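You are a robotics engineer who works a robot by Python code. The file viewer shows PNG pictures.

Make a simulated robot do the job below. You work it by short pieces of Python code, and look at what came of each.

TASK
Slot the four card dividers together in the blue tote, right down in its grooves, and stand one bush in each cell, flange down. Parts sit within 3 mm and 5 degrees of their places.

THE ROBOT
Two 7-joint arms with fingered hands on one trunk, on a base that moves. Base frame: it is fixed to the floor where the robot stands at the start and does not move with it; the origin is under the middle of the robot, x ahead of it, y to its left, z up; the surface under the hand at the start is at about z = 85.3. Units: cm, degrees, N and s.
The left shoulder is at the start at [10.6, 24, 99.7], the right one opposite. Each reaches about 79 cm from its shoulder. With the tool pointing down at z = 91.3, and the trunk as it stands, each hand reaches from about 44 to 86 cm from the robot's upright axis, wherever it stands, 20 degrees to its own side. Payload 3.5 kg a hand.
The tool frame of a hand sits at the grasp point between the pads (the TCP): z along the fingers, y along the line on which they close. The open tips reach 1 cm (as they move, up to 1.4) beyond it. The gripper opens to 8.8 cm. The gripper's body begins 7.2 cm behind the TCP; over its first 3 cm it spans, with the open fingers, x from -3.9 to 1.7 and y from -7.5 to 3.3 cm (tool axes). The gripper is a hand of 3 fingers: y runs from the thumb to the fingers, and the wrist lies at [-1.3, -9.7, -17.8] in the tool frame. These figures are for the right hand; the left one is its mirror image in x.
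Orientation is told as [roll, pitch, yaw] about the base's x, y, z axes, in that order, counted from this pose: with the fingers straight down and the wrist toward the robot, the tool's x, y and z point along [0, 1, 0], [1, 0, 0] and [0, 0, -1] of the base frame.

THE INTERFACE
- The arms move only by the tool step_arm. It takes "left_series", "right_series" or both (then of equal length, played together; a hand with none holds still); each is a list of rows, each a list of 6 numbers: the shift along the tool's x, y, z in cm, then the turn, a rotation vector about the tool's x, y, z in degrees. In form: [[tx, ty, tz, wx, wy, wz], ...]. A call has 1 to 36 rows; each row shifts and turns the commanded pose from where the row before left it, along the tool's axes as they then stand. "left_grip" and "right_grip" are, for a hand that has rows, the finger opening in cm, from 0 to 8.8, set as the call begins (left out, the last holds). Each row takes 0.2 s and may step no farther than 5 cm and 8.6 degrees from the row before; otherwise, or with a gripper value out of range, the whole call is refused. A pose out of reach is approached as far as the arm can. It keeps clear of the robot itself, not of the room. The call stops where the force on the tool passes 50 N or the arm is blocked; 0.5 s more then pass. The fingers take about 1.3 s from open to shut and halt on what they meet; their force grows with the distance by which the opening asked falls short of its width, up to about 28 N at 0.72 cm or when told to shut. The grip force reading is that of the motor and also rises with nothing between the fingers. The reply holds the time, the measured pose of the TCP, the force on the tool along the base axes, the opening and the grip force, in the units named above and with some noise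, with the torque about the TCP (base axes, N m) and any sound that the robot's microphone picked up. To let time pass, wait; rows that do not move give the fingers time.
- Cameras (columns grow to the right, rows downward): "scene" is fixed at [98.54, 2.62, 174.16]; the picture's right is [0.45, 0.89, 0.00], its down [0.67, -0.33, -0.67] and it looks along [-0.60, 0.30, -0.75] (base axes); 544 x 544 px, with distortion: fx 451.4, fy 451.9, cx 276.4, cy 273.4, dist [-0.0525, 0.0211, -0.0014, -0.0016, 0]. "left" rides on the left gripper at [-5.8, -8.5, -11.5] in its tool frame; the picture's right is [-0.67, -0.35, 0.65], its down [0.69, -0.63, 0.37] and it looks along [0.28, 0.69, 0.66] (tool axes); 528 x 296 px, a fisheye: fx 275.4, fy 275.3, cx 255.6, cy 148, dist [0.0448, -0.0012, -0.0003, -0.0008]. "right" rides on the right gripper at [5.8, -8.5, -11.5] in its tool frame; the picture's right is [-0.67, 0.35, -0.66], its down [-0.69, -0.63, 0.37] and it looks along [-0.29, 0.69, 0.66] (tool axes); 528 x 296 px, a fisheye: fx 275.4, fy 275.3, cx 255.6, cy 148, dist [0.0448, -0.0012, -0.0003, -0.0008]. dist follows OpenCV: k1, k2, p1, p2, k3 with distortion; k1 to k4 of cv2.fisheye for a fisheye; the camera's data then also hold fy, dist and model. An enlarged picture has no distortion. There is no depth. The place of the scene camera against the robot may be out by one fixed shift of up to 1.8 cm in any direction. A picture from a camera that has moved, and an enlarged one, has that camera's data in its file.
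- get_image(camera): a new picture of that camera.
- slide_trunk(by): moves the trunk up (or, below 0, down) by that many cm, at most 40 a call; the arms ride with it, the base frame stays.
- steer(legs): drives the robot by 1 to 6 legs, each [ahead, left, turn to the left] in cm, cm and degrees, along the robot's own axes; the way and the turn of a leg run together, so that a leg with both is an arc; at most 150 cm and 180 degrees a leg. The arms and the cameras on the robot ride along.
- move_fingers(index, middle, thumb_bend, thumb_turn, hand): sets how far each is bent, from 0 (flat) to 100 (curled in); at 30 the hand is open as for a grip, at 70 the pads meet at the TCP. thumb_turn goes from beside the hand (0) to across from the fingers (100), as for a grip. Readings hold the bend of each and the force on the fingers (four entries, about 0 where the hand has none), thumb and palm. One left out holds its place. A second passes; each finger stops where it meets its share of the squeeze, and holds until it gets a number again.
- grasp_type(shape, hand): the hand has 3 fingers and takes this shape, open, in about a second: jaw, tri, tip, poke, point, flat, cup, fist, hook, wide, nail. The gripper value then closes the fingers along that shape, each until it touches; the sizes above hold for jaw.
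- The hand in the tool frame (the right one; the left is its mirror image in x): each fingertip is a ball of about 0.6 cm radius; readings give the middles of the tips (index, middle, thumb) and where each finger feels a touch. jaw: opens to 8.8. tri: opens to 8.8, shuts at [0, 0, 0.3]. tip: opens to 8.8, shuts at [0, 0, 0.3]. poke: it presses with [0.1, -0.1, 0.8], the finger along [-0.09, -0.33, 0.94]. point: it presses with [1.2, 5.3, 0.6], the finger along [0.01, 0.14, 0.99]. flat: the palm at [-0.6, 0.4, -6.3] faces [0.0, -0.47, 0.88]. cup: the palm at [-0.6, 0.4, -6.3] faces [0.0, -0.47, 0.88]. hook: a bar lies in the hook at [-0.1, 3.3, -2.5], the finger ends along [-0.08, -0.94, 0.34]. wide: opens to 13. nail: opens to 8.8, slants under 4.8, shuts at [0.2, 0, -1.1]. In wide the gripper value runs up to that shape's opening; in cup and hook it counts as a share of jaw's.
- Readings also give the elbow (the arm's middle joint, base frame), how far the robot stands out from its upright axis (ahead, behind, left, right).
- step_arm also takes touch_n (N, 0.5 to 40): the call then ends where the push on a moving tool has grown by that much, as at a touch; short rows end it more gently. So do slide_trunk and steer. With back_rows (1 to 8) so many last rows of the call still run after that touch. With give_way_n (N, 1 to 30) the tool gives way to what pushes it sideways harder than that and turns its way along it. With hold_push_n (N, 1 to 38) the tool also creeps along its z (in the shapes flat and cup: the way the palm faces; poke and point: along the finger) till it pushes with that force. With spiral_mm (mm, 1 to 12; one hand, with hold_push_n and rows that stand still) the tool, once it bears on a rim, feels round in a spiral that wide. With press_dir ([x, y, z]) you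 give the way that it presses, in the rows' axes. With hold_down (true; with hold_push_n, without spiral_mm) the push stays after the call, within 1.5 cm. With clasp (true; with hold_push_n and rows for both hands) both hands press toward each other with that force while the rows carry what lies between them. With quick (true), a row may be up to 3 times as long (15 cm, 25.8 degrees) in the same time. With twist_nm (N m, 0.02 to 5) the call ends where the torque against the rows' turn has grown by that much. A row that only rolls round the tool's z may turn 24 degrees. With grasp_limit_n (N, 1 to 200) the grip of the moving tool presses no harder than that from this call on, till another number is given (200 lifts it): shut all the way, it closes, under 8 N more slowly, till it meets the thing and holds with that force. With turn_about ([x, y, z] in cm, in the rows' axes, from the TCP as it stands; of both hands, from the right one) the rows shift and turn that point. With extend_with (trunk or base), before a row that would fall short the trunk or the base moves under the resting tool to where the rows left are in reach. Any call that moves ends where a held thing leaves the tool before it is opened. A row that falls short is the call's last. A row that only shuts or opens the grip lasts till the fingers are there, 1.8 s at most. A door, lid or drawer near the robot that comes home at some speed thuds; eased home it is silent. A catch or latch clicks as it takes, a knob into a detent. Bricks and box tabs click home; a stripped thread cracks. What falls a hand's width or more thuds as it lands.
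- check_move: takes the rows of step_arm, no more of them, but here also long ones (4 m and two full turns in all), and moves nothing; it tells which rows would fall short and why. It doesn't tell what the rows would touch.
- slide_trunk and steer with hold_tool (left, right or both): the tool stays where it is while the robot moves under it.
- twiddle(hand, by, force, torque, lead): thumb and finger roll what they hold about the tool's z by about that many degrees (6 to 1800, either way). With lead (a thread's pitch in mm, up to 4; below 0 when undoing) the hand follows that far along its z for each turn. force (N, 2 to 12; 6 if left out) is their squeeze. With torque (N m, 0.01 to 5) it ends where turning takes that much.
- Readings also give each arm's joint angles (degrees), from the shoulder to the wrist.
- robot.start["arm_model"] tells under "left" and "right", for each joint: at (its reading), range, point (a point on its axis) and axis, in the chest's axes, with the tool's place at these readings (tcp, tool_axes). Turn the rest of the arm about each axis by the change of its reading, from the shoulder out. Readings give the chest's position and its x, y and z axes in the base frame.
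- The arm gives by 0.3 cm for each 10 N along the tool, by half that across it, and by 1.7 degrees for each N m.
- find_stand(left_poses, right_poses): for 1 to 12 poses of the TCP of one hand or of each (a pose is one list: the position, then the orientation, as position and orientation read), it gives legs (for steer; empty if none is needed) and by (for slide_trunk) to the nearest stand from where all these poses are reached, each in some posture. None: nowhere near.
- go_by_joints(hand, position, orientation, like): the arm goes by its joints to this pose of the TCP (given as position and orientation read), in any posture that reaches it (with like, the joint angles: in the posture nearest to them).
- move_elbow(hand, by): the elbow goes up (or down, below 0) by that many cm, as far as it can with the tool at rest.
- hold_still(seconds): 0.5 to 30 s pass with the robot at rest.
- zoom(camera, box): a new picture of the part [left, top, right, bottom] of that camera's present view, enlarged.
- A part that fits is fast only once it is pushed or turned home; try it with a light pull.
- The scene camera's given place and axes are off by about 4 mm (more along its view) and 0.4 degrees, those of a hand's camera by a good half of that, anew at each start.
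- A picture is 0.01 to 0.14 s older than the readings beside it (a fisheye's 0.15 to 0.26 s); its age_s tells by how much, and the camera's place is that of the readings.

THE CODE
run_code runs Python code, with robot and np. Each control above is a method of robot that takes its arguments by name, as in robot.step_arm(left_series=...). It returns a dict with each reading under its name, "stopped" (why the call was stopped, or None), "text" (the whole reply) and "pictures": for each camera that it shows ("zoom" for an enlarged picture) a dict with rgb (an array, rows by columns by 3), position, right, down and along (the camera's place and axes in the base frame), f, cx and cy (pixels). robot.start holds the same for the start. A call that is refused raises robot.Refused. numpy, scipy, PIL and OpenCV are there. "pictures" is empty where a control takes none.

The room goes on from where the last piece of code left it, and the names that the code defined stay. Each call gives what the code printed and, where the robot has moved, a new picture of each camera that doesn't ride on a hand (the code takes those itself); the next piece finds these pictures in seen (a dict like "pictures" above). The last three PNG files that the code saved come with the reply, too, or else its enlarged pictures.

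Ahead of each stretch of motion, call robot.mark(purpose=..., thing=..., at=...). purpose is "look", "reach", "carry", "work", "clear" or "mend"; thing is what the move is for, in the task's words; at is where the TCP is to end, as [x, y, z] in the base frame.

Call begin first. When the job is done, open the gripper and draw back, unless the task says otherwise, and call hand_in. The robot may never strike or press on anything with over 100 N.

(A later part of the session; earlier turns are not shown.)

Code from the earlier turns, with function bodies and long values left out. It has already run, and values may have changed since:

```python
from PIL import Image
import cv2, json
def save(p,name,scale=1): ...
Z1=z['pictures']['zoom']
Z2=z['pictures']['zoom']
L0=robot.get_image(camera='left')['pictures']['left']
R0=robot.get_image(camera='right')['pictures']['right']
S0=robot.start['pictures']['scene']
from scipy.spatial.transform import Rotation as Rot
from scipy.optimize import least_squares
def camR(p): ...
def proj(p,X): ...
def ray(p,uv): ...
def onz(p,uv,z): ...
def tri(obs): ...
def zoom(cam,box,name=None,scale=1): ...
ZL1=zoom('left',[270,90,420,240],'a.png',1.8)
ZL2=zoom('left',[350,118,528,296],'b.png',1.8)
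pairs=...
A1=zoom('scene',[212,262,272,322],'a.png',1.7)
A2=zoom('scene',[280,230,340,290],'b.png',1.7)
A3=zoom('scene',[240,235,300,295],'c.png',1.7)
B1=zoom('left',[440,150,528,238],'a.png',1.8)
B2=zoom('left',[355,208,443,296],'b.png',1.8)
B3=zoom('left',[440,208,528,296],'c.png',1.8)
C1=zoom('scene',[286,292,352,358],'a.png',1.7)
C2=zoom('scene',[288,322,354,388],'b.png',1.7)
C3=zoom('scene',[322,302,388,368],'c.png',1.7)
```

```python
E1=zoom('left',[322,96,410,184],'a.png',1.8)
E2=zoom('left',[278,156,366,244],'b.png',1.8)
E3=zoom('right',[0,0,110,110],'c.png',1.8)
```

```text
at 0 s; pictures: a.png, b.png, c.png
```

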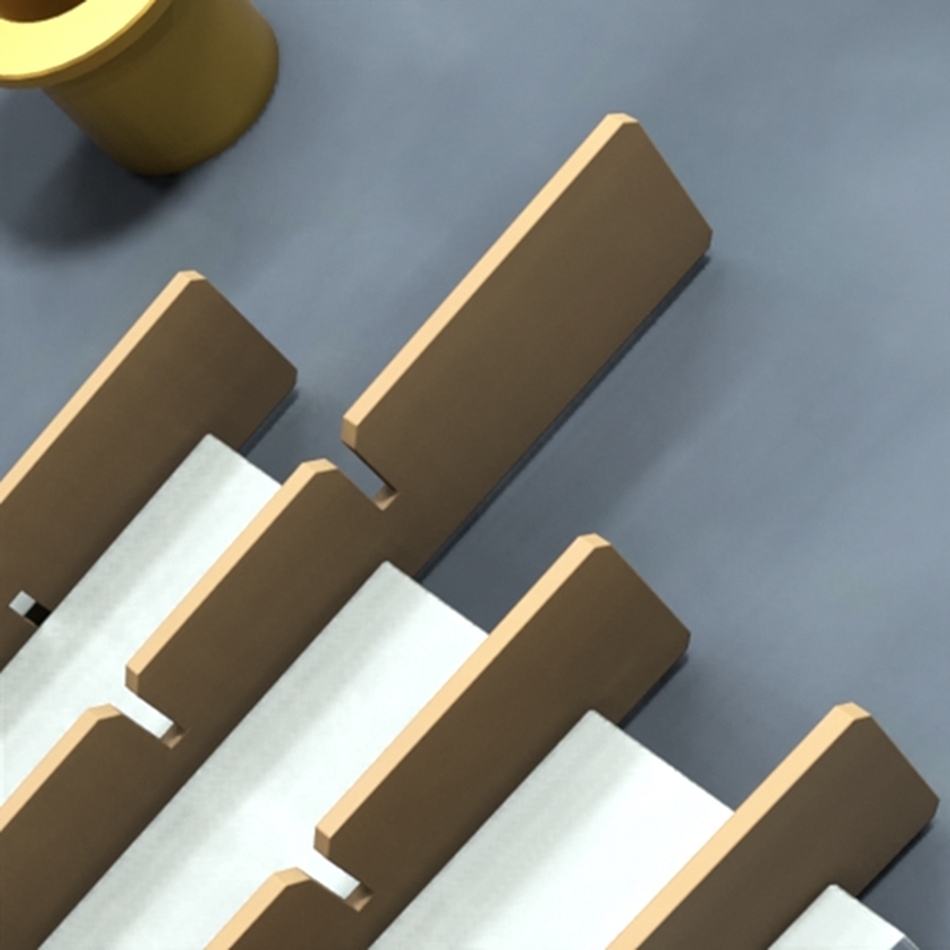

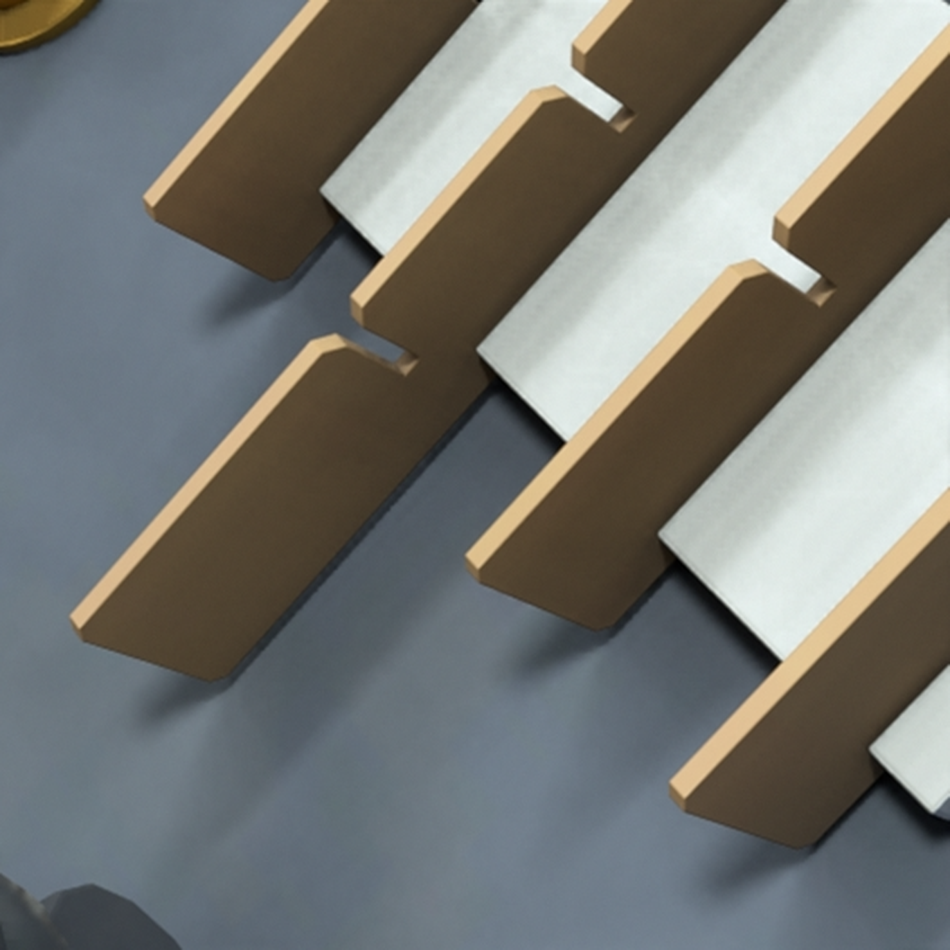

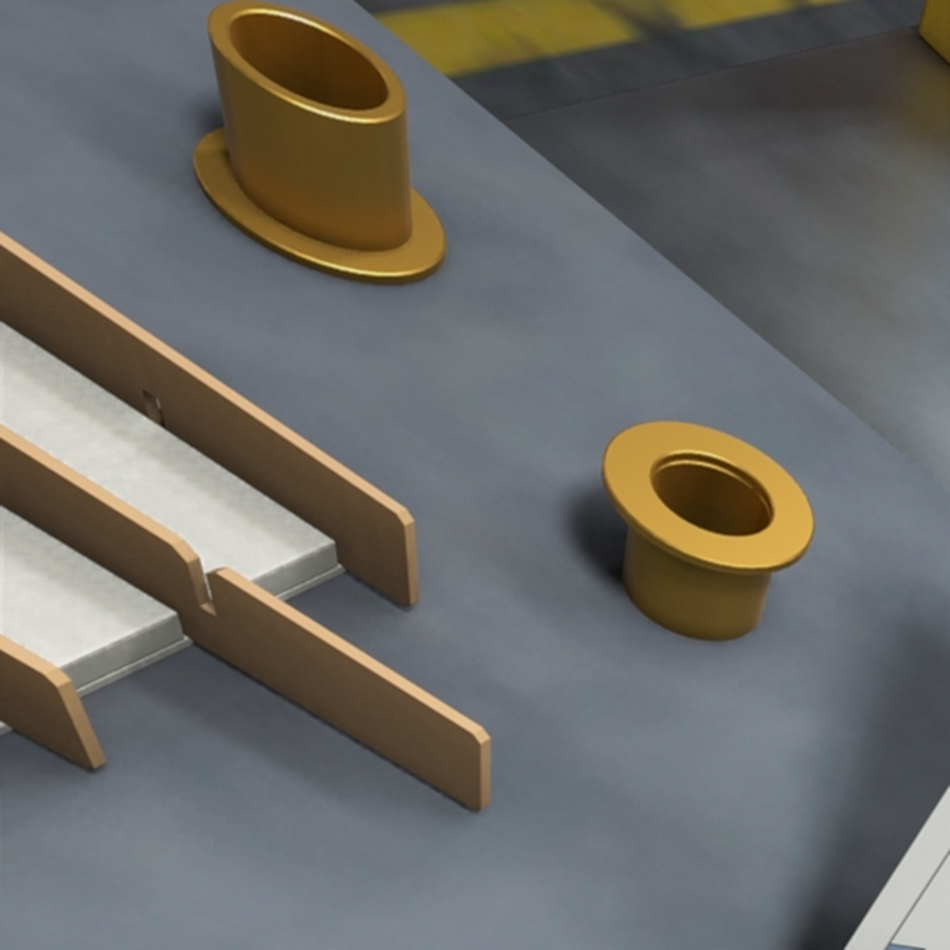

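```python
def uvs(p,s): return (np.array(p,float)+0.5)/s-0.5
def rz(a): a=np.radians(a); return np.array([[np.cos(a),-np.sin(a),0],[np.sin(a),np.cos(a),0],[0,0,1]])
def corr(p,d):
    q=dict(p); R=camR(p); q['position']=np.array(p['position'])+d[:3]@R
    Rn=Rot.from_rotvec(np.radians(d[3:6])).as_matrix()@R
    q['right'],q['down'],q['along']=Rn; return q
P0=dict(tx=30,ty=37.2,tyaw=8.3,W=6.8,L=12.7,t=.3,top=89.3,fl=85.5,p=5.,d=.45,g=.45,gi=.22,rt=89.2,
 x1=45,y1=39.3,a1=8.3,x2=49.4,y2=39.9,a2=8.3,x3=53.8,y3=40.5,a3=8.3,x4=58.2,y4=41.2,a4=8.3,hs=6.4,hl=12.2,th=.4,dt=89.3,db=85.5,c=.25,s=.5,tab=85.3)
def T(P,u,v,z): return rz(P['tyaw'])@np.array([u,v,0])+np.array([P['tx'],P['ty'],z])
def D(P,i,b,a,z): return rz(P[f'a{i}'])@np.array([b,a,0])+np.array([P[f'x{i}'],P[f'y{i}'],z])
OBS=[]
def ob(cam,pic,s,lst):
    for e,uv in lst: OBS.append((cam,pic,uvs(uv,s),compile(e,'e','eval'),e))
nw='-W+t+d'; fw='W-t-d'
ob('scene',A1,1.7,[('T(P,-W,-L,top)',(130,218)),('T(P,W,-L,top)',(589,768)),('T(P,-W+t,-L+t,fl)',(277,357)),(f'T(P,{nw},-p-g,rt)',(505,70)),(f'T(P,{nw},-p+g,rt)',(553,46)),(f'T(P,{nw},-p-g,fl)',(518,252)),(f'T(P,{nw},-p+g,fl)',(567,230)),(f'T(P,{nw},-p-gi,fl)',(533,246)),(f'T(P,{nw},-p+gi,fl)',(553,236))])
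ob('scene',A2,1.7,[('T(P,-W,L,top)',(306,98)),('T(P,W,L,top)',(808,562)),('T(P,-W+t,L-t,fl)',(297,301)),('T(P,-g,L-t-d,rt)',(499,328)),('T(P,g,L-t-d,rt)',(533,358)),('T(P,-g,L-t-d,fl)',(484,512)),('T(P,-gi,L-t-d,fl)',(493,519)),('T(P,gi,L-t-d,fl)',(508,533)),('T(P,g,L-t-d,fl)',(518,541))])
def gr(w,v,a,b,c_,d_): return [(f'T(P,{w},{v}-g,rt)',a),(f'T(P,{w},{v}+g,rt)',b),(f'T(P,{w},{v}-g,fl)',c_),(f'T(P,{w},{v}+g,fl)',d_)]
ob('scene',A3,1.7,gr(nw,'-p',(74,484),(121,461),(86,668),(134,644))+gr(nw,'0',(338,351),(385,329),(345,535),(391,512))+gr(nw,'p',(594,222),(638,202),(594,407),(637,386)))
ob('left',B1,1.8,[('T(P,W,-L,top)',(324,218)),('T(P,g,-L+t+d,rt)',(743,475)),('T(P,-g,-L+t+d,rt)',(826,515)),('T(P,g,-L+t+d,fl)',(692,520)),('T(P,-g,-L+t+d,fl)',(762,558))]+gr(fw,'-p',(103,493),(68,525),(123,528),(89,558)))
ob('left',B2,1.8,gr(fw,'-p',(885,92),(842,134),(922,143),(875,184))+gr(fw,'0',(620,343),(575,387),(674,372),(628,413))+gr(fw,'p',(368,580),(323,624),(441,588),(397,628))+[('T(P,W-t,L-t,fl)',(122,846))])
ob('left',B3,1.8,gr(nw,'-p',(860,655),(812,686),(776,627),(731,659))+gr(nw,'0',(586,850),(540,882),(539,797),(499,827)))
def de(i,a,n,f): return [(f'D(P,{i},-th/2,{a},dt)',n),(f'D(P,{i},th/2,{a},dt)',f)]
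ob('scene',C1,1.7,de(1,'-hs+c',(87,423),(97,434))+de(1,'hs-c',(668,83),(680,94))+de(2,'-hs+c',(250,607),(261,618))+de(2,'hs-c',(838,250),(851,261))+[('D(P,1,th/2,-hs,db+c)',(84,588)),('D(P,1,th/2,hs,db+c)',(667,236)),('D(P,2,th/2,hs,db+c)',(833,401))])
ob('scene',C2,1.7,de(3,'-hl+c',(109,560),(120,572))+de(4,'-hs+c',(573,586),(584,598))+[('D(P,4,th/2,-hs,db+c)',(557,740))])
ob('scene',C3,1.7,de(3,'hl-c',(760,127),(773,138))+de(4,'hs-c',(698,466),(712,478))+de(2,'hs-c',(334,111),(347,122)))
ob('left',E1,1.8,de(3,'-hl+c',(619,127),(607,114))+de(4,'-hs+c',(189,283),(178,271))+de(2,'-hs+c',(591,548),(577,534))+de(1,'-hs+c',(849,718),(835,704))
  +[('D(P,3,-th/2,-hl,dt-c)',(637,121)),('D(P,3,-th/2,-hl,db+c)',(712,232)),('D(P,4,-th/2,-hs,dt-c)',(206,278)),('D(P,4,-th/2,-hs,db+c)',(297,372)),('D(P,2,-th/2,-hs,dt-c)',(608,542)),('D(P,2,-th/2,-hs,db+c)',(690,634)),('D(P,1,-th/2,-hs,dt-c)',(869,712)),('D(P,1,-th/2,-hs,db+c)',(938,797))]
  +de(3,'-p-s',(356,428),(344,416))+de(3,'-p+s',(316,473),(305,461))+de(3,'-s',(139,679),(126,667))+de(3,'s',(100,720),(89,708))+de(2,'-s',(330,841),(316,827))+de(2,'s',(292,885),(279,872)))
ob('left',E2,1.8,de(4,'hs-c',(154,207),(144,196))+de(3,'hl-c',(82,628),(70,617))+de(2,'hs-c',(479,569),(466,556))+de(1,'hs-c',(686,797),(670,783))+de(3,'p-s',(364,306),(352,294))+de(3,'p+s',(324,350),(313,338)))
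ob('right',E3,1.8,de(3,'-hl+c',(473,735),(482,727))+de(4,'-hs+c',(395,513),(405,505))+de(2,'-hs+c',(53,683),(63,674)))
keys=list(P0); CAMS=['scene','left','right']
def unpack(x):
    P=dict(zip(keys,x[:len(keys)])); C={c:x[len(keys)+6*i:len(keys)+6*i+6] for i,c in enumerate(CAMS)}; return P,C
def resid(x,verbose=False):
    P,C=unpack(x); env=dict(P); env.update(P=P,T=T,D=D); r=[]; cache={}
    for cam,pic,uv,code,e in OBS:
        if id(pic) not in cache: cache[id(pic)]=corr(pic,C[cam])
        d=proj(cache[id(pic)],eval(code,env))[0]-uv; r+=list(d/1.0)
        if verbose and np.linalg.norm(d)>2: print(cam,e,d)
    r+=list(C['scene'][:3]/1.0)+list(C['scene'][3:]/0.25)
    for c in ('left','right'): r+=list(C[c][:3]/0.14)+list(C[c][3:]/0.15)
    r+=[(P['tab']-85.3)/0.1,(P['fl']-P['tab']-0.25)/0.12,(P['db']-P['tab']-0.22)/0.1]
    return np.array(r)
x0=np.r_[[P0[k] for k in keys],np.zeros(18)]
sol=least_squares(resid,x0,loss='soft_l1'); P,C=unpack(sol.x)
cov=np.linalg.pinv(sol.jac.T@sol.jac); sd=np.sqrt(np.diag(cov))
print({k:(round(P[k],3),round(s,2)) for k,s in zip(keys,sd)}); print(C); r=resid(sol.x,True); print(np.sqrt(np.mean(r**2)))
```

```text
{'tx': (np.float64(29.547), np.float64(0.18)), 'ty': (np.float64(37.126), np.float64(0.2)), 'tyaw': (np.float64(8.511), np.float64(0.18)), 'W': (np.float64(6.878), np.float64(0.03)), 'L': (np.float64(12.535), np.float64(0.06)), 't': (np.float64(0.353), np.float64(0.03)), 'top': (np.float64(90.115), np.float64(0.13)), 'fl': (np.float64(85.547), np.float64(0.14)), 'p': (np.float64(5.299), np.float64(0.03)), 'd': (np.float64(0.4), np.float64(0.03)), 'g': (np.float64(0.474), np.float64(0.01)), 'gi': (np.float64(0.206), np.float64(0.02)), 'rt': (np.float64(90.109), np.float64(0.12)), 'x1': (np.float64(44.464), np.float64(0.18)),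 'y1': (np.float64(39.347), np.float64(0.2)), 'a1': (np.float64(8.649), np.float64(0.2)), 'x2': (np.float64(48.852), np.float64(0.19)), 'y2': (np.float64(40.001), np.float64(0.2)), 'a2': (np.float64(8.584), np.float64(0.2)), 'x3': (np.float64(53.249), np.float64(0.2)), 'y3': (np.float64(40.66), np.float64(0.21)), 'a3': (np.float64(8.507), np.float64(0.19)), 'x4': (np.float64(57.667), np.float64(0.21)), 'y4': (np.float64(41.324), np.float64(0.21)), 'a4': (np.float64(8.596), np.float64(0.22)), 'hs': (np.float64(6.466), np.float64(0.03)), 'hl': (np.float64(12.099), np.float64(0.06)), 'th': (np.float64(0.304), np.float64(0.01)), 'dt': (np.float64(89.955), np.float64(0.13)), 'db': (np.float64(85.601), np.float64(0.13)), 'c': (np.float64(0.204), np.float64(0.01)), 's': (np.float64(0.467), np.float64(0.01)), 'tab': (np.float64(85.328), np.float64(0.1))}
{'scene': array([ 0.  , -0.11, -0.2 , -0.4 ,  0.13, -0.16]), 'left': array([0.1 , 0.22, 0.11, 0.19, 0.11, 0.13]), 'right': array([ 0.19, -0.03, -0.02,  0.33, -0.05, -0.17])}
scene T(P,-W+t,-L+t,fl) [-54.55  27.11]
left T(P,W-t-d,-p-g,rt) [ 4.87 -2.42]
left T(P,W-t-d,p+g,fl) [ 2.15 -1.48]
left T(P,-W+t+d,-p+g,rt) [-1.3   3.26]
scene D(P,4,-th/2,-hs+c,dt) [ 1.68 -2.51]
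scene D(P,4,th/2,-hs+c,dt) [ 2.69 -1.26]
left D(P,3,-th/2,-hl+c,dt) [ 1.9  -1.24]
left D(P,2,-th/2,-hs+c,dt) [ 2.04 -0.43]
left D(P,1,-th/2,-hs+c,dt) [ 2.1  -0.11]
left D(P,2,-th/2,s,dt) [-2.32 -0.27]
left D(P,2,th/2,s,dt) [-2.79  0.18]
right D(P,4,th/2,-hs+c,dt) [0.29 2.82]
right D(P,2,-th/2,-hs+c,dt) [-2.76 -2.31]
3.77628725981756
at 0 s; pictures: none, as the robot has not moved
```

```python
OBS=[o for o in OBS if not (o[0]=='scene' and o[4]=='T(P,-W+t,-L+t,fl)')]
sol=least_squares(resid,sol.x,loss='soft_l1'); P,C=unpack(sol.x); P={k:float(v) for k,v in P.items()}
print({k:round(v,2) for k,v in P.items()},C)
bpx={'A':(195,299),'B':(215,331),'C':(393,290),'D':(444,313),'E':(443,350),'F':(401,378),'G':(338,400),'H':(92,402)}
BZ={k:zoom('scene',[u-24,v-24,u+24,v+24]) for k,(u,v) in bpx.items()}
def sheet(ims,name,n=4,sz=400):
    rows=(len(ims)+n-1)//n; S=Image.new('RGB',(n*sz,rows*sz))
    for i,a in enumerate(ims): S.paste(Image.fromarray(a.astype(np.uint8)).resize((sz,int(sz*a.shape[0]/a.shape[1])),Image.LANCZOS),((i%n)*sz,(i//n)*sz))
    S.save(name)
sheet([BZ[k]['rgb'] for k in BZ],'a.png')
```

```text
{'tx': 29.55, 'ty': 37.13, 'tyaw': 8.52, 'W': 6.87, 'L': 12.54, 't': 0.33, 'top': 90.11, 'fl': 85.53, 'p': 5.3, 'd': 0.42, 'g': 0.47, 'gi': 0.21, 'rt': 90.1, 'x1': 44.47, 'y1': 39.35, 'a1': 8.64, 'x2': 48.85, 'y2': 40.0, 'a2': 8.58, 'x3': 53.25, 'y3': 40.66, 'a3': 8.5, 'x4': 57.67, 'y4': 41.33, 'a4': 8.59, 'hs': 6.47, 'hl': 12.1, 'th': 0.3, 'dt': 89.97, 'db': 85.61, 'c': 0.2, 's': 0.47, 'tab': 85.33} {'scene': array([-0.02, -0.15, -0.19, -0.38,  0.12, -0.14]), 'left': array([0.1 , 0.21, 0.11, 0.2 , 0.13, 0.12]), 'right': array([ 0.18, -0.03, -0.02,  0.32, -0.05, -0.17])}
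at 0 s; pictures: a.png
```

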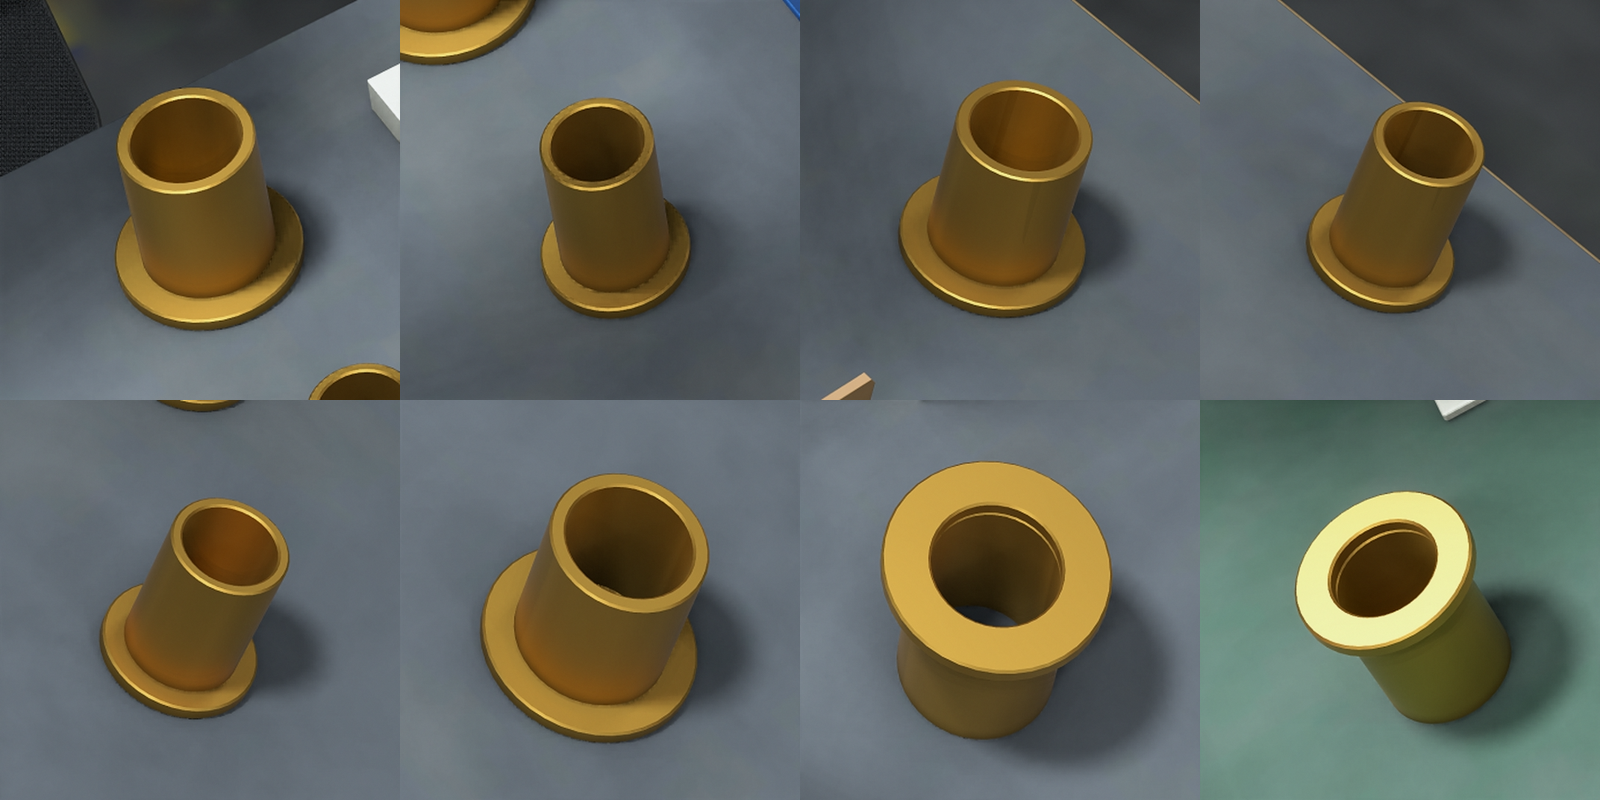

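```python
def goldmask(rgb):
    a=rgb.astype(float); a=cv2.GaussianBlur(a,(0,0),1.0)
    return ((a[...,0]-a[...,2])>0.18*(a[...,0]+a[...,2])+3).astype(np.uint8)
def contour_at(mask,uv):
    mask=cv2.morphologyEx(mask,cv2.MORPH_OPEN,np.ones((7,7),np.uint8))
    cs,_=cv2.findContours(mask,cv2.RETR_EXTERNAL,cv2.CHAIN_APPROX_NONE)
    cs=[c for c in cs if len(c)>60]
    c=max(cs,key=lambda c:cv2.pointPolygonTest(c,(float(uv[0]),float(uv[1])),True)); return c[:,0,:].astype(float)
TH=np.linspace(0,2*np.pi,72,endpoint=False)
def circ(c,r,ax=(0,0,1)):
    ax=np.array(ax,float); ax/=np.linalg.norm(ax); e1=np.cross(ax,[0.3,0.9,0.1]); e1/=np.linalg.norm(e1); e2=np.cross(ax,e1)
    return np.array(c)+r*(np.outer(np.cos(TH),e1)+np.outer(np.sin(TH),e2))
from scipy.spatial import ConvexHull
def sdh(pts,q):
    h=ConvexHull(pts); return (q@h.equations[:,:2].T+h.equations[:,2]).max(1)
def bush_sd(pic,q,base,ax,rf,rb,h,tf=0.3):
    # base: centre of the flange's outer face; ax: from flange to the free end
    base=np.array(base,float); ax=np.array(ax,float)
    f=proj(pic,np.r_[circ(base,rf,ax),circ(base+ax*tf,rf,ax)]); b=proj(pic,np.r_[circ(base+ax*tf,rb,ax),circ(base+ax*h,rb,ax)])
    return np.minimum(sdh(f,q),sdh(b,q))
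BU={}
for k,pic in BZ.items():
    pc=corr(pic,C['scene']); q=contour_at(goldmask(pic['rgb']),(272,272))[::4]; up=k in 'GH'
    g=onz(pc,[[272,272]],87.8)[0]
    def f(x):
        if up: return bush_sd(pc,q,[x[0],x[1],85.32+x[4]],[0,0,-1],x[2],x[3],x[4])
        return bush_sd(pc,q,[x[0],x[1],85.32],[0,0,1],x[2],x[3],x[4])
    s=least_squares(f,[g[0],g[1],2.3,1.6,5.],loss='soft_l1'); BU[k]=s.x; print(k,s.x,np.sqrt(np.mean(s.fun**2)).round(2))
```

```text
A [26.92 15.78  2.81  1.97  5.46] 1.89
B [38.22 16.86  2.11  1.51  5.45] 0.69
C [46.42 61.56  2.82  1.98  5.42] 0.57
D [58.28 67.85  2.11  1.53  5.44] 0.6
E [66.33 60.66  2.11  1.52  5.43] 0.57
F [67.59 48.08  2.82  1.98  5.42] 0.6
G [66.03 32.46  2.81  1.97  5.48] 0.47
H [ 44.33 -12.35   1.97   1.3    5.99] 24.89
at 0 s; pictures: none, as the robot has not moved
```

```python
def goldmask(rgb,t=0.18):
    a=rgb.astype(float); a=cv2.GaussianBlur(a,(0,0),1.0)
    return ((a[...,0]-a[...,2])>t*(a[...,0]+a[...,2])+3).astype(np.uint8)
pic=BZ['H']; pc=corr(pic,C['scene']); q=contour_at(goldmask(pic['rgb'],0.08),(272,272))[::4]
s=least_squares(lambda x:bush_sd(pc,q,[x[0],x[1],85.32+x[4]],[0,0,-1],x[2],x[3],x[4]),[44,-12,2.1,1.5,5.4],loss='soft_l1'); BU['H']=s.x; print(s.x,np.sqrt(np.mean(s.fun**2)))
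SC=corr(S0,C['scene'])
print('table corners',onz(SC,[[343,217],[504,352],[156,324],[0,405],[285,535]],85.32))
print('floor',onz(SC,[[357,222],[300,160],[250,160],[190,305],[75,342],[160,190],[430,205]],0))
zoom('scene',[0,120,300,420],'a.png',1.7)
# sign corners
print(tri([(SC,(298,373)),(corr(R0,C['right']),(182,-2))]))
print(onz(corr(R0,C['right']),[[75,162]],85.4), onz(corr(L0,C['left']),[[442,73],[357,49]],85.4))
```

```text
[ 44.1  -12.48   2.12   1.54   5.44] 0.47116325016906035
table corners [[ 14.9   66.76  85.32]
 [ 72.3   74.81  85.32]
 [ 27.88   5.09  85.32]
 [ 33.59 -31.29  85.32]
 [ 82.68  12.    85.32]]
floor [[ -57.78  133.13   -0.  ]
 [-128.19  133.88    0.  ]
 [-143.5   103.67    0.  ]
 [ -43.41   25.81    0.  ]
 [ -46.71  -29.31    0.  ]
 [-139.27   39.52    0.  ]
 [ -50.77  181.74    0.  ]]
(array([ 67.48,  21.31, 110.3 ]), [np.float64(0.6095098192772507), np.float64(0.6095098192772502)])
[[53.36 17.56 85.4 ]] [[53.67 17.2  85.4 ]
 [71.99 22.38 85.4 ]]
at 0 s; pictures: a.png
```

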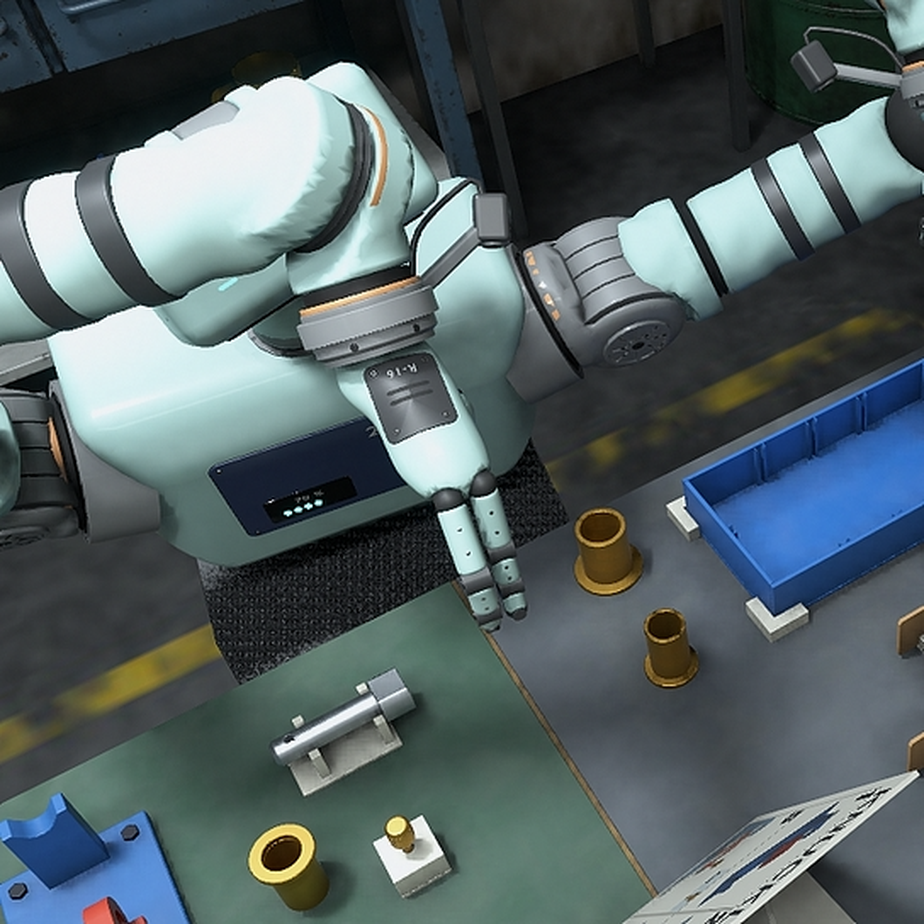

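```python
AM=robot.start['arm_model']
RT0=np.array([[0,1,0],[1,0,0],[0,0,-1.]]).T
def ori(r,p,y): return Rot.from_euler('xyz',[r,p,y],degrees=True).as_matrix()@RT0
def rpy(R): return Rot.from_matrix(R@RT0.T).as_euler('xyz',degrees=True)
def rv(v): return Rot.from_rotvec(np.radians(np.array(v,float))).as_matrix()
def _rot(a,t):
    K=np.array([[0,-a[2],a[1]],[a[2],0,-a[0]],[-a[1],a[0],0]]); return np.eye(3)+np.sin(t)*K+(1-np.cos(t))*K@K
MOD={h:dict(at=np.array(AM[h]['at']),rg=np.array(AM[h]['range']),pt=np.array(AM[h]['point']),ax=np.array([np.array(a)/np.linalg.norm(a) for a in AM[h]['axis']]),tcp=np.array(AM[h]['tcp']),R=np.array(AM[h]['tool_axes']).T) for h in ('left','right')}
def fk(h,q,ch):
    m=MOD[h]; R=ch[1].copy(); t=ch[0].copy(); pts=[]; axs=[]
    for i in range(7):
        pts.append(R@m['pt'][i]+t); axs.append(R@m['ax'][i])
        Ri=_rot(m['ax'][i],np.radians(q[i]-m['at'][i])); t=t+R@(m['pt'][i]-Ri@m['pt'][i]); R=R@Ri
    return R@m['tcp']+t,R@m['R'],np.array(pts),np.array(axs)
def chest(s): return (np.array(s['chest position'],float),np.array(s['chest axes'],float).T)
CH0=chest(robot.start)
for h in MOD:
    p,R,pts,axs=fk(h,robot.start[h+'_joint angles'],CH0); print(p,rpy(R)); print(pts); print('tool frame',(pts[4:]-p)@R,axs[6]@R)
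def ik(h,q,p,R,ch,it=40,k=0.15):
    q=np.array(q,float); rg=MOD[h]['rg']; mid=rg.mean(1); half=(rg[:,1]-rg[:,0])/2
    for n in range(it):
        p0,R0_,pts,axs=fk(h,q,ch); e=np.r_[(p-p0)/30,Rot.from_matrix(R@R0_.T).as_rotvec()]
        J=np.r_[np.cross(axs,p0-pts).T/30,axs.T]
        Jp=J.T@np.linalg.inv(J@J.T+1e-3*np.eye(6)); u=(q-mid)/half
        dq=Jp@e
        if n<it-4: dq=dq+(np.eye(7)-Jp@J)@(-k*u**5)
        dq=dq*min(1,0.3/max(np.abs(dq).max(),1e-9)); q=np.clip(q+np.degrees(dq),rg[:,0],rg[:,1])
    p0,R0_,pts,axs=fk(h,q,ch)
    return q,np.linalg.norm(p-p0),np.degrees(np.linalg.norm(Rot.from_matrix(R@R0_.T).as_rotvec()))
def margin(h,q): rg=MOD[h]['rg']; return np.minimum(q-rg[:,0],rg[:,1]-q).min()
r=robot.check_move(left_series=[[0,0,1,0,0,0]]); print(r)
print(robot.find_stand(left_poses=[[30,40,89.3,0,0,8.5],[53,43,89.3,0,0,8.5],[32,43,89.3,0,0,-81.5],[66,60.7,90.5,0,0,0],[58,68,90.5,0,0,0],[66,32,90.5,0,0,0]],right_poses=[[44,-12.5,90,0,0,0],[27,16,90.5,0,0,30],[32,32,89.3,0,0,98.5]]))
```

```text
[ 38.08  40.69 115.39] [ 0.05 -0.21  0.03]
[[ 10.55  17.29  99.8 ]
 [ 10.56  24.03  99.79]
 [ 11.37  32.71 102.15]
 [ 14.67  52.19 110.05]
 [ 19.39  50.66 118.25]
 [ 28.33  41.94 133.15]
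 [ 31.66  41.94 128.76]]
tool frame [[  9.98 -18.67  -2.91]
 [  1.27  -9.68 -17.79]
 [  1.27  -6.37 -13.39]] [ 0.  -0.6 -0.8]
[ 46.84   5.21 117.54] [ 0.05 -0.09 -0.  ]
[[ 10.54 -17.31  99.8 ]
 [ 12.3  -22.9  103.14]
 [ 17.41 -23.74 110.54]
 [ 29.65 -22.81 127.91]
 [ 33.1  -14.78 131.86]
 [ 37.11   3.93 135.31]
 [ 40.43   3.93 130.92]]
tool frame [[-19.98 -13.72 -14.36]
 [ -1.27  -9.7  -17.79]
 [ -1.27  -6.39 -13.4 ]] [-0.   0.6  0.8]
{'stopped': None, 'text': 'every row is in reach\nleft fingertips at the last pose, as now bent (base frame): [[43.2, 40.3, 114.0], [43.3, 41.7, 113.9], [33.3, 40.8, 114.1]]', 'every row is in reach': '', 'left fingertips at the last pose, as now bent (base frame)': [[43.2, 40.3, 114.0], [43.3, 41.7, 113.9], [33.3, 40.8, 114.1]], 'pictures': {}}
{'stopped': None, 'text': 'legs: [[0.0, 37.5, 0.0], [0.0, 0.0, -15.0]]\nby: 20.0', 'legs': [[0.0, 37.5, 0.0], [0.0, 0.0, -15.0]], 'by': 20.0, 'pictures': {}}
at 0 s; pictures: scene
```

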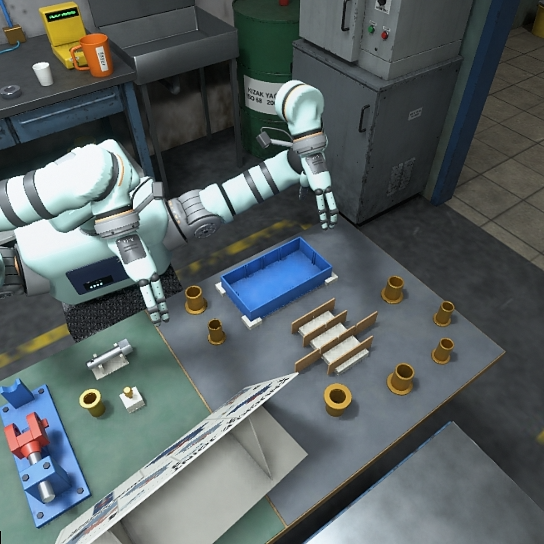

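```python
def mkch(bx,by,byaw,dz,pitch,cx=None):
    if cx is None: cx=7.12*pitch/19
    return (rz(byaw)@np.array([cx,0,0])+np.array([bx,by,100.95+dz]), rz(byaw)@rv([0,pitch,0]))
def interp(p0,R0_,p1,R1,step=6,astep=12):
    w=Rot.from_matrix(R1@R0_.T).as_rotvec(); n=int(max(1,np.ceil(np.linalg.norm(p1-p0)/step),np.ceil(np.degrees(np.linalg.norm(w))/astep)))
    return [(p0+(p1-p0)*s,Rot.from_rotvec(w*s).as_matrix()@R0_) for s in np.linspace(0,1,n+1)[1:]]
def follow(h,q,poses,ch,verbose=False):
    p,R,_,_=fk(h,q,ch); out=[]
    for name,p1,o in poses:
        R1=ori(*o) if np.ndim(o)==1 else o; p1=np.array(p1,float); we=0; wm=999; ez=999
        for pp,RR in interp(p,R,p1,R1):
            q,e,a=ik(h,q,pp,RR,ch,it=10); we=max(we,e+a/3); wm=min(wm,margin(h,q)); pts=fk(h,q,ch)[2]; ez=min(ez,pts[3,2])
        p,R=p1,R1; out.append((name,we,wm,ez))
        if verbose: print(f'{name:10s} err {we:5.2f} margin {wm:5.1f} elbow',pts[3],'q',q.round(0))
    return q,out
ty=P['tyaw']
def seqs(hc):
    Ls=[('D3',[52.9,43.3,89.3],(0,0,ty)),('D3put',T(P,0,2.65,89.3),(0,0,ty)),('D1',[44,42,89.3],(0,0,ty)),('up',[40,40,98],(0,0,-30)),('D1put',T(P,3,5.3,89.3),(0,0,ty-90)),('D1put2',T(P,3,-5.3,89.3),(0,0,ty-90)),('D4',[57,44,89.3],(0,0,ty)),
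     ('hand',hc+[0,1.5,2.5],(-90,0,0)),('C',[46.4,61.6,90.5],(0,0,0)),('Cput',T(P,-3.35,8.8,90.5),(0,0,-30)),('D',[58.3,67.9,90.5],(0,0,0)),('E',[66.3,60.7,90.5],(0,0,0)),('G',[66,32.5,90.5],(0,0,-10))]
    Rs=[('hand',hc+[0,-1.5,-2.5],(90,0,0)),('up',[36,30,100],(0,0,60)),('D2put',T(P,3,-5.3,89.3),(0,0,ty+90)),('A',[26.9,15.8,90.5],(0,0,45)),('Aput',T(P,-3.35,-8.8,90.5),(0,0,50)),('B',[38.2,16.9,90.5],(0,0,30)),('H',[44.1,-12.5,90.5],(0,0,0))]
    return Ls,Rs
import time; t0=time.time()
for dz,pitch in [(0,19),(10,10),(20,0),(20,10),(30,0)]:
  for bx,by,byaw in [(-12,22,0),(-5,25,0),(0,25,0),(-5,30,0)]:
    ch=mkch(bx,by,byaw,dz,pitch); Ls,Rs=seqs(np.array([42,by+2,104.]))
    _,ol=follow('left',robot.start['left_joint angles'],Ls,ch); _,orr=follow('right',robot.start['right_joint angles'],Rs,ch)
    print(dz,pitch,bx,by,'L bad',[(n,round(e,1)) for n,e,m,z in ol if e>0.3],'m',round(min(o[2] for o in ol)),'ez',round(min(o[3] for o in ol)),'| R bad',[(n,round(e,1)) for n,e,m,z in orr if e>0.3],'m',round(min(o[2] for o in orr)),'ez',round(min(o[3] for o in orr)))
print(time.time()-t0)
```

```text
float64(1.2)), ('D2put', np.float64(11.8)), ('A', np.float64(21.4)), ('Aput', np.float64(18.2)), ('B', np.float64(6.8))] m 0 ez 88
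10 10 -12 22 L bad [('D3', np.float64(18.8)), ('D3put', np.float64(12.5)), ('D1', np.float64(8.3)), ('up', np.float64(4.6)), ('D1put2', np.float64(5.5)), ('D4', np.float64(25.1)), ('hand', np.float64(19.2)), ('C', np.float64(9.0)), ('Cput', np.float64(4.4)), ('D', np.float64(25.4)), ('E', np.float64(37.5)), ('G', np.float64(57.7))] m 0 ez 120 | R bad [('D2put', np.float64(20.3)), ('A', np.float64(10.1))] m 0 ez 94
10 10 -5 25 L bad [('D3', np.float64(12.5)), ('D3put', np.float64(10.9)), ('D1', np.float64(6.1)), ('up', np.float64(2.6)), ('D1put2', np.float64(5.8)), ('D4', np.float64(16.9)), ('hand', np.float64(47.1)), ('C', np.float64(36.6)), ('Cput', np.float64(25.9)), ('D', np.float64(7.8)), ('E', np.float64(21.8)), ('G', np.float64(38.7))] m 0 ez 120 | R bad [('hand', np.float64(1.8)), ('D2put', np.float64(11.6)), ('A', np.float64(14.0)), ('Aput', np.float64(8.4))] m 0 ez 90
10 10 0 25 L bad [('D3', np.float64(7.8)), ('D3put', np.float64(20.8)), ('D1', np.float64(10.2)), ('up', np.float64(0.4)), ('D1put2', np.float64(8.9)), ('D4', np.float64(24.9)), ('hand', np.float64(20.9)), ('C', np.float64(5.5)), ('Cput', np.float64(34.8)), ('D', np.float64(22.4)), ('E', np.float64(9.8)), ('G', np.float64(31.9))] m 0 ez 119 | R bad [('hand', np.float64(5.4)), ('D2put', np.float64(2.2)), ('A', np.float64(27.7)), ('Aput', np.float64(18.4)), ('B', np.float64(4.0)), ('H', np.float64(3.3))] m 0 ez 87
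10 10 -5 30 L bad [('D3', np.float64(19.0)), ('D3put', np.float64(17.0)), ('D1', np.float64(13.3)), ('up', np.float64(9.6)), ('D1put2', np.float64(12.5)), ('D4', np.float64(22.9)), ('hand', np.float64(47.2)), ('C', np.float64(36.5)), ('Cput', np.float64(19.1)), ('D', np.float64(7.5)), ('E', np.float64(22.9)), ('G', np.float64(44.0))] m 0 ez 120 | R bad [('hand', np.float64(1.8)), ('D2put', np.float64(13.6)), ('A', np.float64(17.6)), ('Aput', np.float64(14.0)), ('B', np.float64(1.4))] m 0 ez 90
20 0 -12 22 L bad [('D3', np.float64(40.4)), ('D3put', np.float64(34.8)), ('D1', np.float64(30.5)), ('up', np.float64(25.8)), ('D1put', np.float64(25.0)), ('D1put2', np.float64(29.7)), ('D4', np.float64(49.3)), ('hand', np.float64(43.5)), ('C', np.float64(27.4)), ('Cput', np.float64(18.5)), ('D', np.float64(47.8)), ('E', np.float64(57.5)), ('G', np.float64(64.0))] m 0 ez 129 | R bad [('hand', np.float64(0.9))] m 0 ez 104
20 0 -5 25 L bad [('D3', np.float64(33.9)), ('D3put', np.float64(29.8)), ('D1', np.float64(26.9)), ('up', np.float64(22.2)), ('D1put', np.float64(14.2)), ('D1put2', np.float64(25.0)), ('D4', np.float64(38.2)), ('hand', np.float64(63.3)), ('C', np.float64(51.2)), ('Cput', np.float64(9.0)), ('D', np.float64(33.3)), ('E', np.float64(46.0)), ('G', np.float64(55.6))] m 0 ez 128 | R bad [('hand', np.float64(5.0)), ('A', np.float64(5.7)), ('Aput', np.float64(5.5)), ('B', np.float64(2.0))] m 0 ez 99
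20 0 0 25 L bad [('D3', np.float64(28.9)), ('D3put', np.float64(29.4)), ('D1', np.float64(24.2)), ('up', np.float64(19.0)), ('D1put', np.float64(13.2)), ('D1put2', np.float64(22.7)), ('D4', np.float64(32.4)), ('hand', np.float64(61.0)), ('C', np.float64(47.0)), ('Cput', np.float64(14.2)), ('D', np.float64(24.4)), ('E', np.float64(37.2)), ('G', np.float64(49.1))] m 0 ez 128 | R bad [('hand', np.float64(10.3)), ('A', np.float64(12.4)), ('Aput', np.float64(12.4)), ('B', np.float64(7.8)), ('H', np.float64(4.7))] m 0 ez 96
20 0 -5 30 L bad [('D3', np.float64(38.3)), ('D3put', np.float64(34.7)), ('D1', np.float64(32.4)), ('up', np.float64(27.9)), ('D1put', np.float64(18.8)), ('D1put2', np.float64(30.3)), ('D4', np.float64(42.1)), ('hand', np.float64(63.4)), ('C', np.float64(51.1)), ('Cput', np.float64(14.9)), ('D', np.float64(32.0)), ('E', np.float64(46.3)), ('G', np.float64(59.2))] m 0 ez 129 | R bad [('hand', np.float64(5.0)), ('A', np.float64(2.6)), ('Aput', np.float64(3.9)), ('B', np.float64(1.9))] m 0 ez 99
20 10 -12 22 L bad [('D3', np.float64(28.9)), ('D3put', np.float64(23.5)), ('D1', np.float64(19.5)), ('up', np.float64(14.5)), ('D1put', np.float64(11.5)), ('D1put2', np.float64(17.8)), ('D4', np.float64(42.4)), ('hand', np.float64(36.9)), ('C', np.float64(13.7)), ('Cput', np.float64(3.7)), ('D', np.float64(29.0)), ('E', np.float64(44.5)), ('G', np.float64(57.8))] m 0 ez 129 | R bad [('hand', np.float64(0.7)), ('D2put', np.float64(21.9)), ('A', np.float64(8.7)), ('Aput', np.float64(1.4))] m 0 ez 100
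20 10 -5 25 L bad [('D3', np.float64(23.3)), ('D3put', np.float64(20.0)), ('D1', np.float64(17.6)), ('up', np.float64(12.5)), ('D1put', np.float64(2.8)), ('D1put2', np.float64(16.0)), ('D4', np.float64(27.2)), ('hand', np.float64(55.6)), ('C', np.float64(43.1)), ('Cput', np.float64(5.8)), ('D', np.float64(17.7)), ('E', np.float64(33.8)), ('G', np.float64(45.7))] m 0 ez 129 | R bad [('hand', np.float64(4.9)), ('A', np.float64(10.1)), ('Aput', np.float64(10.4)), ('B', np.float64(5.9)), ('H', np.float64(2.7))] m 0 ez 96
20 10 0 25 L bad [('D3', np.float64(18.6)), ('D3put', np.float64(28.2)), ('D1', np.float64(19.0)), ('up', np.float64(10.4)), ('D1put', np.float64(1.4)), ('D1put2', np.float64(14.2)), ('D4', np.float64(21.6)), ('hand', np.float64(52.4)), ('C', np.float64(39.3)), ('Cput', np.float64(16.5)), ('D', np.float64(6.9)), ('E', np.float64(25.3)), ('G', np.float64(39.6))] m 0 ez 128 | R bad [('hand', np.float64(9.3)), ('A', np.float64(20.6)), ('Aput', np.float64(17.6)), ('B', np.float64(12.1)), ('H', np.float64(10.2))] m 0 ez 94
20 10 -5 30 L bad [('D3', np.float64(28.8)), ('D3put', np.float64(25.9)), ('D1', np.float64(24.9)), ('up', np.float64(19.6)), ('D1put', np.float64(8.3)), ('D1put2', np.float64(22.4)), ('D4', np.float64(32.1)), ('hand', np.float64(55.6)), ('C', np.float64(43.2)), ('Cput', np.float64(12.8)), ('D', np.float64(19.0)), ('E', np.float64(37.2)), ('G', np.float64(50.4))] m 0 ez 129 | R bad [('hand', np.float64(4.9)), ('A', np.float64(7.8)), ('Aput', np.float64(8.7)), ('B', np.float64(6.6))] m 0 ez 96
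30 0 -12 22 L bad [('D3', np.float64(52.8)), ('D3put', np.float64(48.2)), ('D1', np.float64(44.9)), ('up', np.float64(40.3)), ('D1put', np.float64(39.1)), ('D1put2', np.float64(41.9)), ('D4', np.float64(56.0)), ('hand', np.float64(53.2)), ('C', np.float64(44.5)), ('Cput', np.float64(35.3)), ('D', np.float64(59.5)), ('E', np.float64(68.8)), ('G', np.float64(73.7))] m 0 ez 137 | R bad [('hand', np.float64(4.6)), ('A', np.float64(4.0)), ('Aput', np.float64(3.4))] m 0 ez 111
30 0 -5 25 L bad [('D3', np.float64(47.5)), ('D3put', np.float64(44.3)), ('D1', np.float64(42.3)), ('up', np.float64(37.6)), ('D1put', np.float64(32.5)), ('D1put2', np.float64(39.7)), ('D4', np.float64(51.0)), ('hand', np.float64(79.4)), ('C', np.float64(82.2)), ('Cput', np.float64(30.6)), ('D', np.float64(49.5)), ('E', np.float64(57.3)), ('G', np.float64(65.2))] m 0 ez 137 | R bad [('hand', np.float64(9.9)), ('A', np.float64(11.3)), ('Aput', np.float64(11.8)), ('B', np.float64(9.2)), ('H', np.float64(5.7))] m 0 ez 107
30 0 0 25 L bad [('D3', np.float64(43.6)), ('D3put', np.float64(44.6)), ('D1', np.float64(41.2)), ('up', np.float64(35.6)), ('D1put', np.float64(30.0)), ('D1put2', np.float64(38.2)), ('D4', np.float64(46.3)), ('hand', np.float64(86.7)), ('C', np.float64(129.6))] m 0 ez 120 | R bad [('hand', np.float64(18.2)), ('A', np.float64(18.6)), ('Aput', np.float64(19.0)), ('B', np.float64(15.8)), ('H', np.float64(15.2))] m 0 ez 106
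30 0 -5 30 L bad [('D3', np.float64(51.2)), ('D3put', np.float64(48.4)), ('D1', np.float64(46.7)), ('up', np.float64(42.2)), ('D1put', np.float64(35.0)), ('D1put2', np.float64(44.1)), ('D4', np.float64(54.3)), ('hand', np.float64(79.3)), ('C', np.float64(84.3)), ('Cput', np.float64(35.4)), ('D', np.float64(46.9)), ('E', np.float64(56.7)), ('G', np.float64(68.8))] m 0 ez 138 | R bad [('hand', np.float64(9.9)), ('A', np.float64(6.8)), ('Aput', np.float64(9.9)), ('B', np.float64(8.5)), ('H', np.float64(2.6))] m 0 ez 107
15.787929773330688
at 0 s; pictures: none, as the robot has not moved
```

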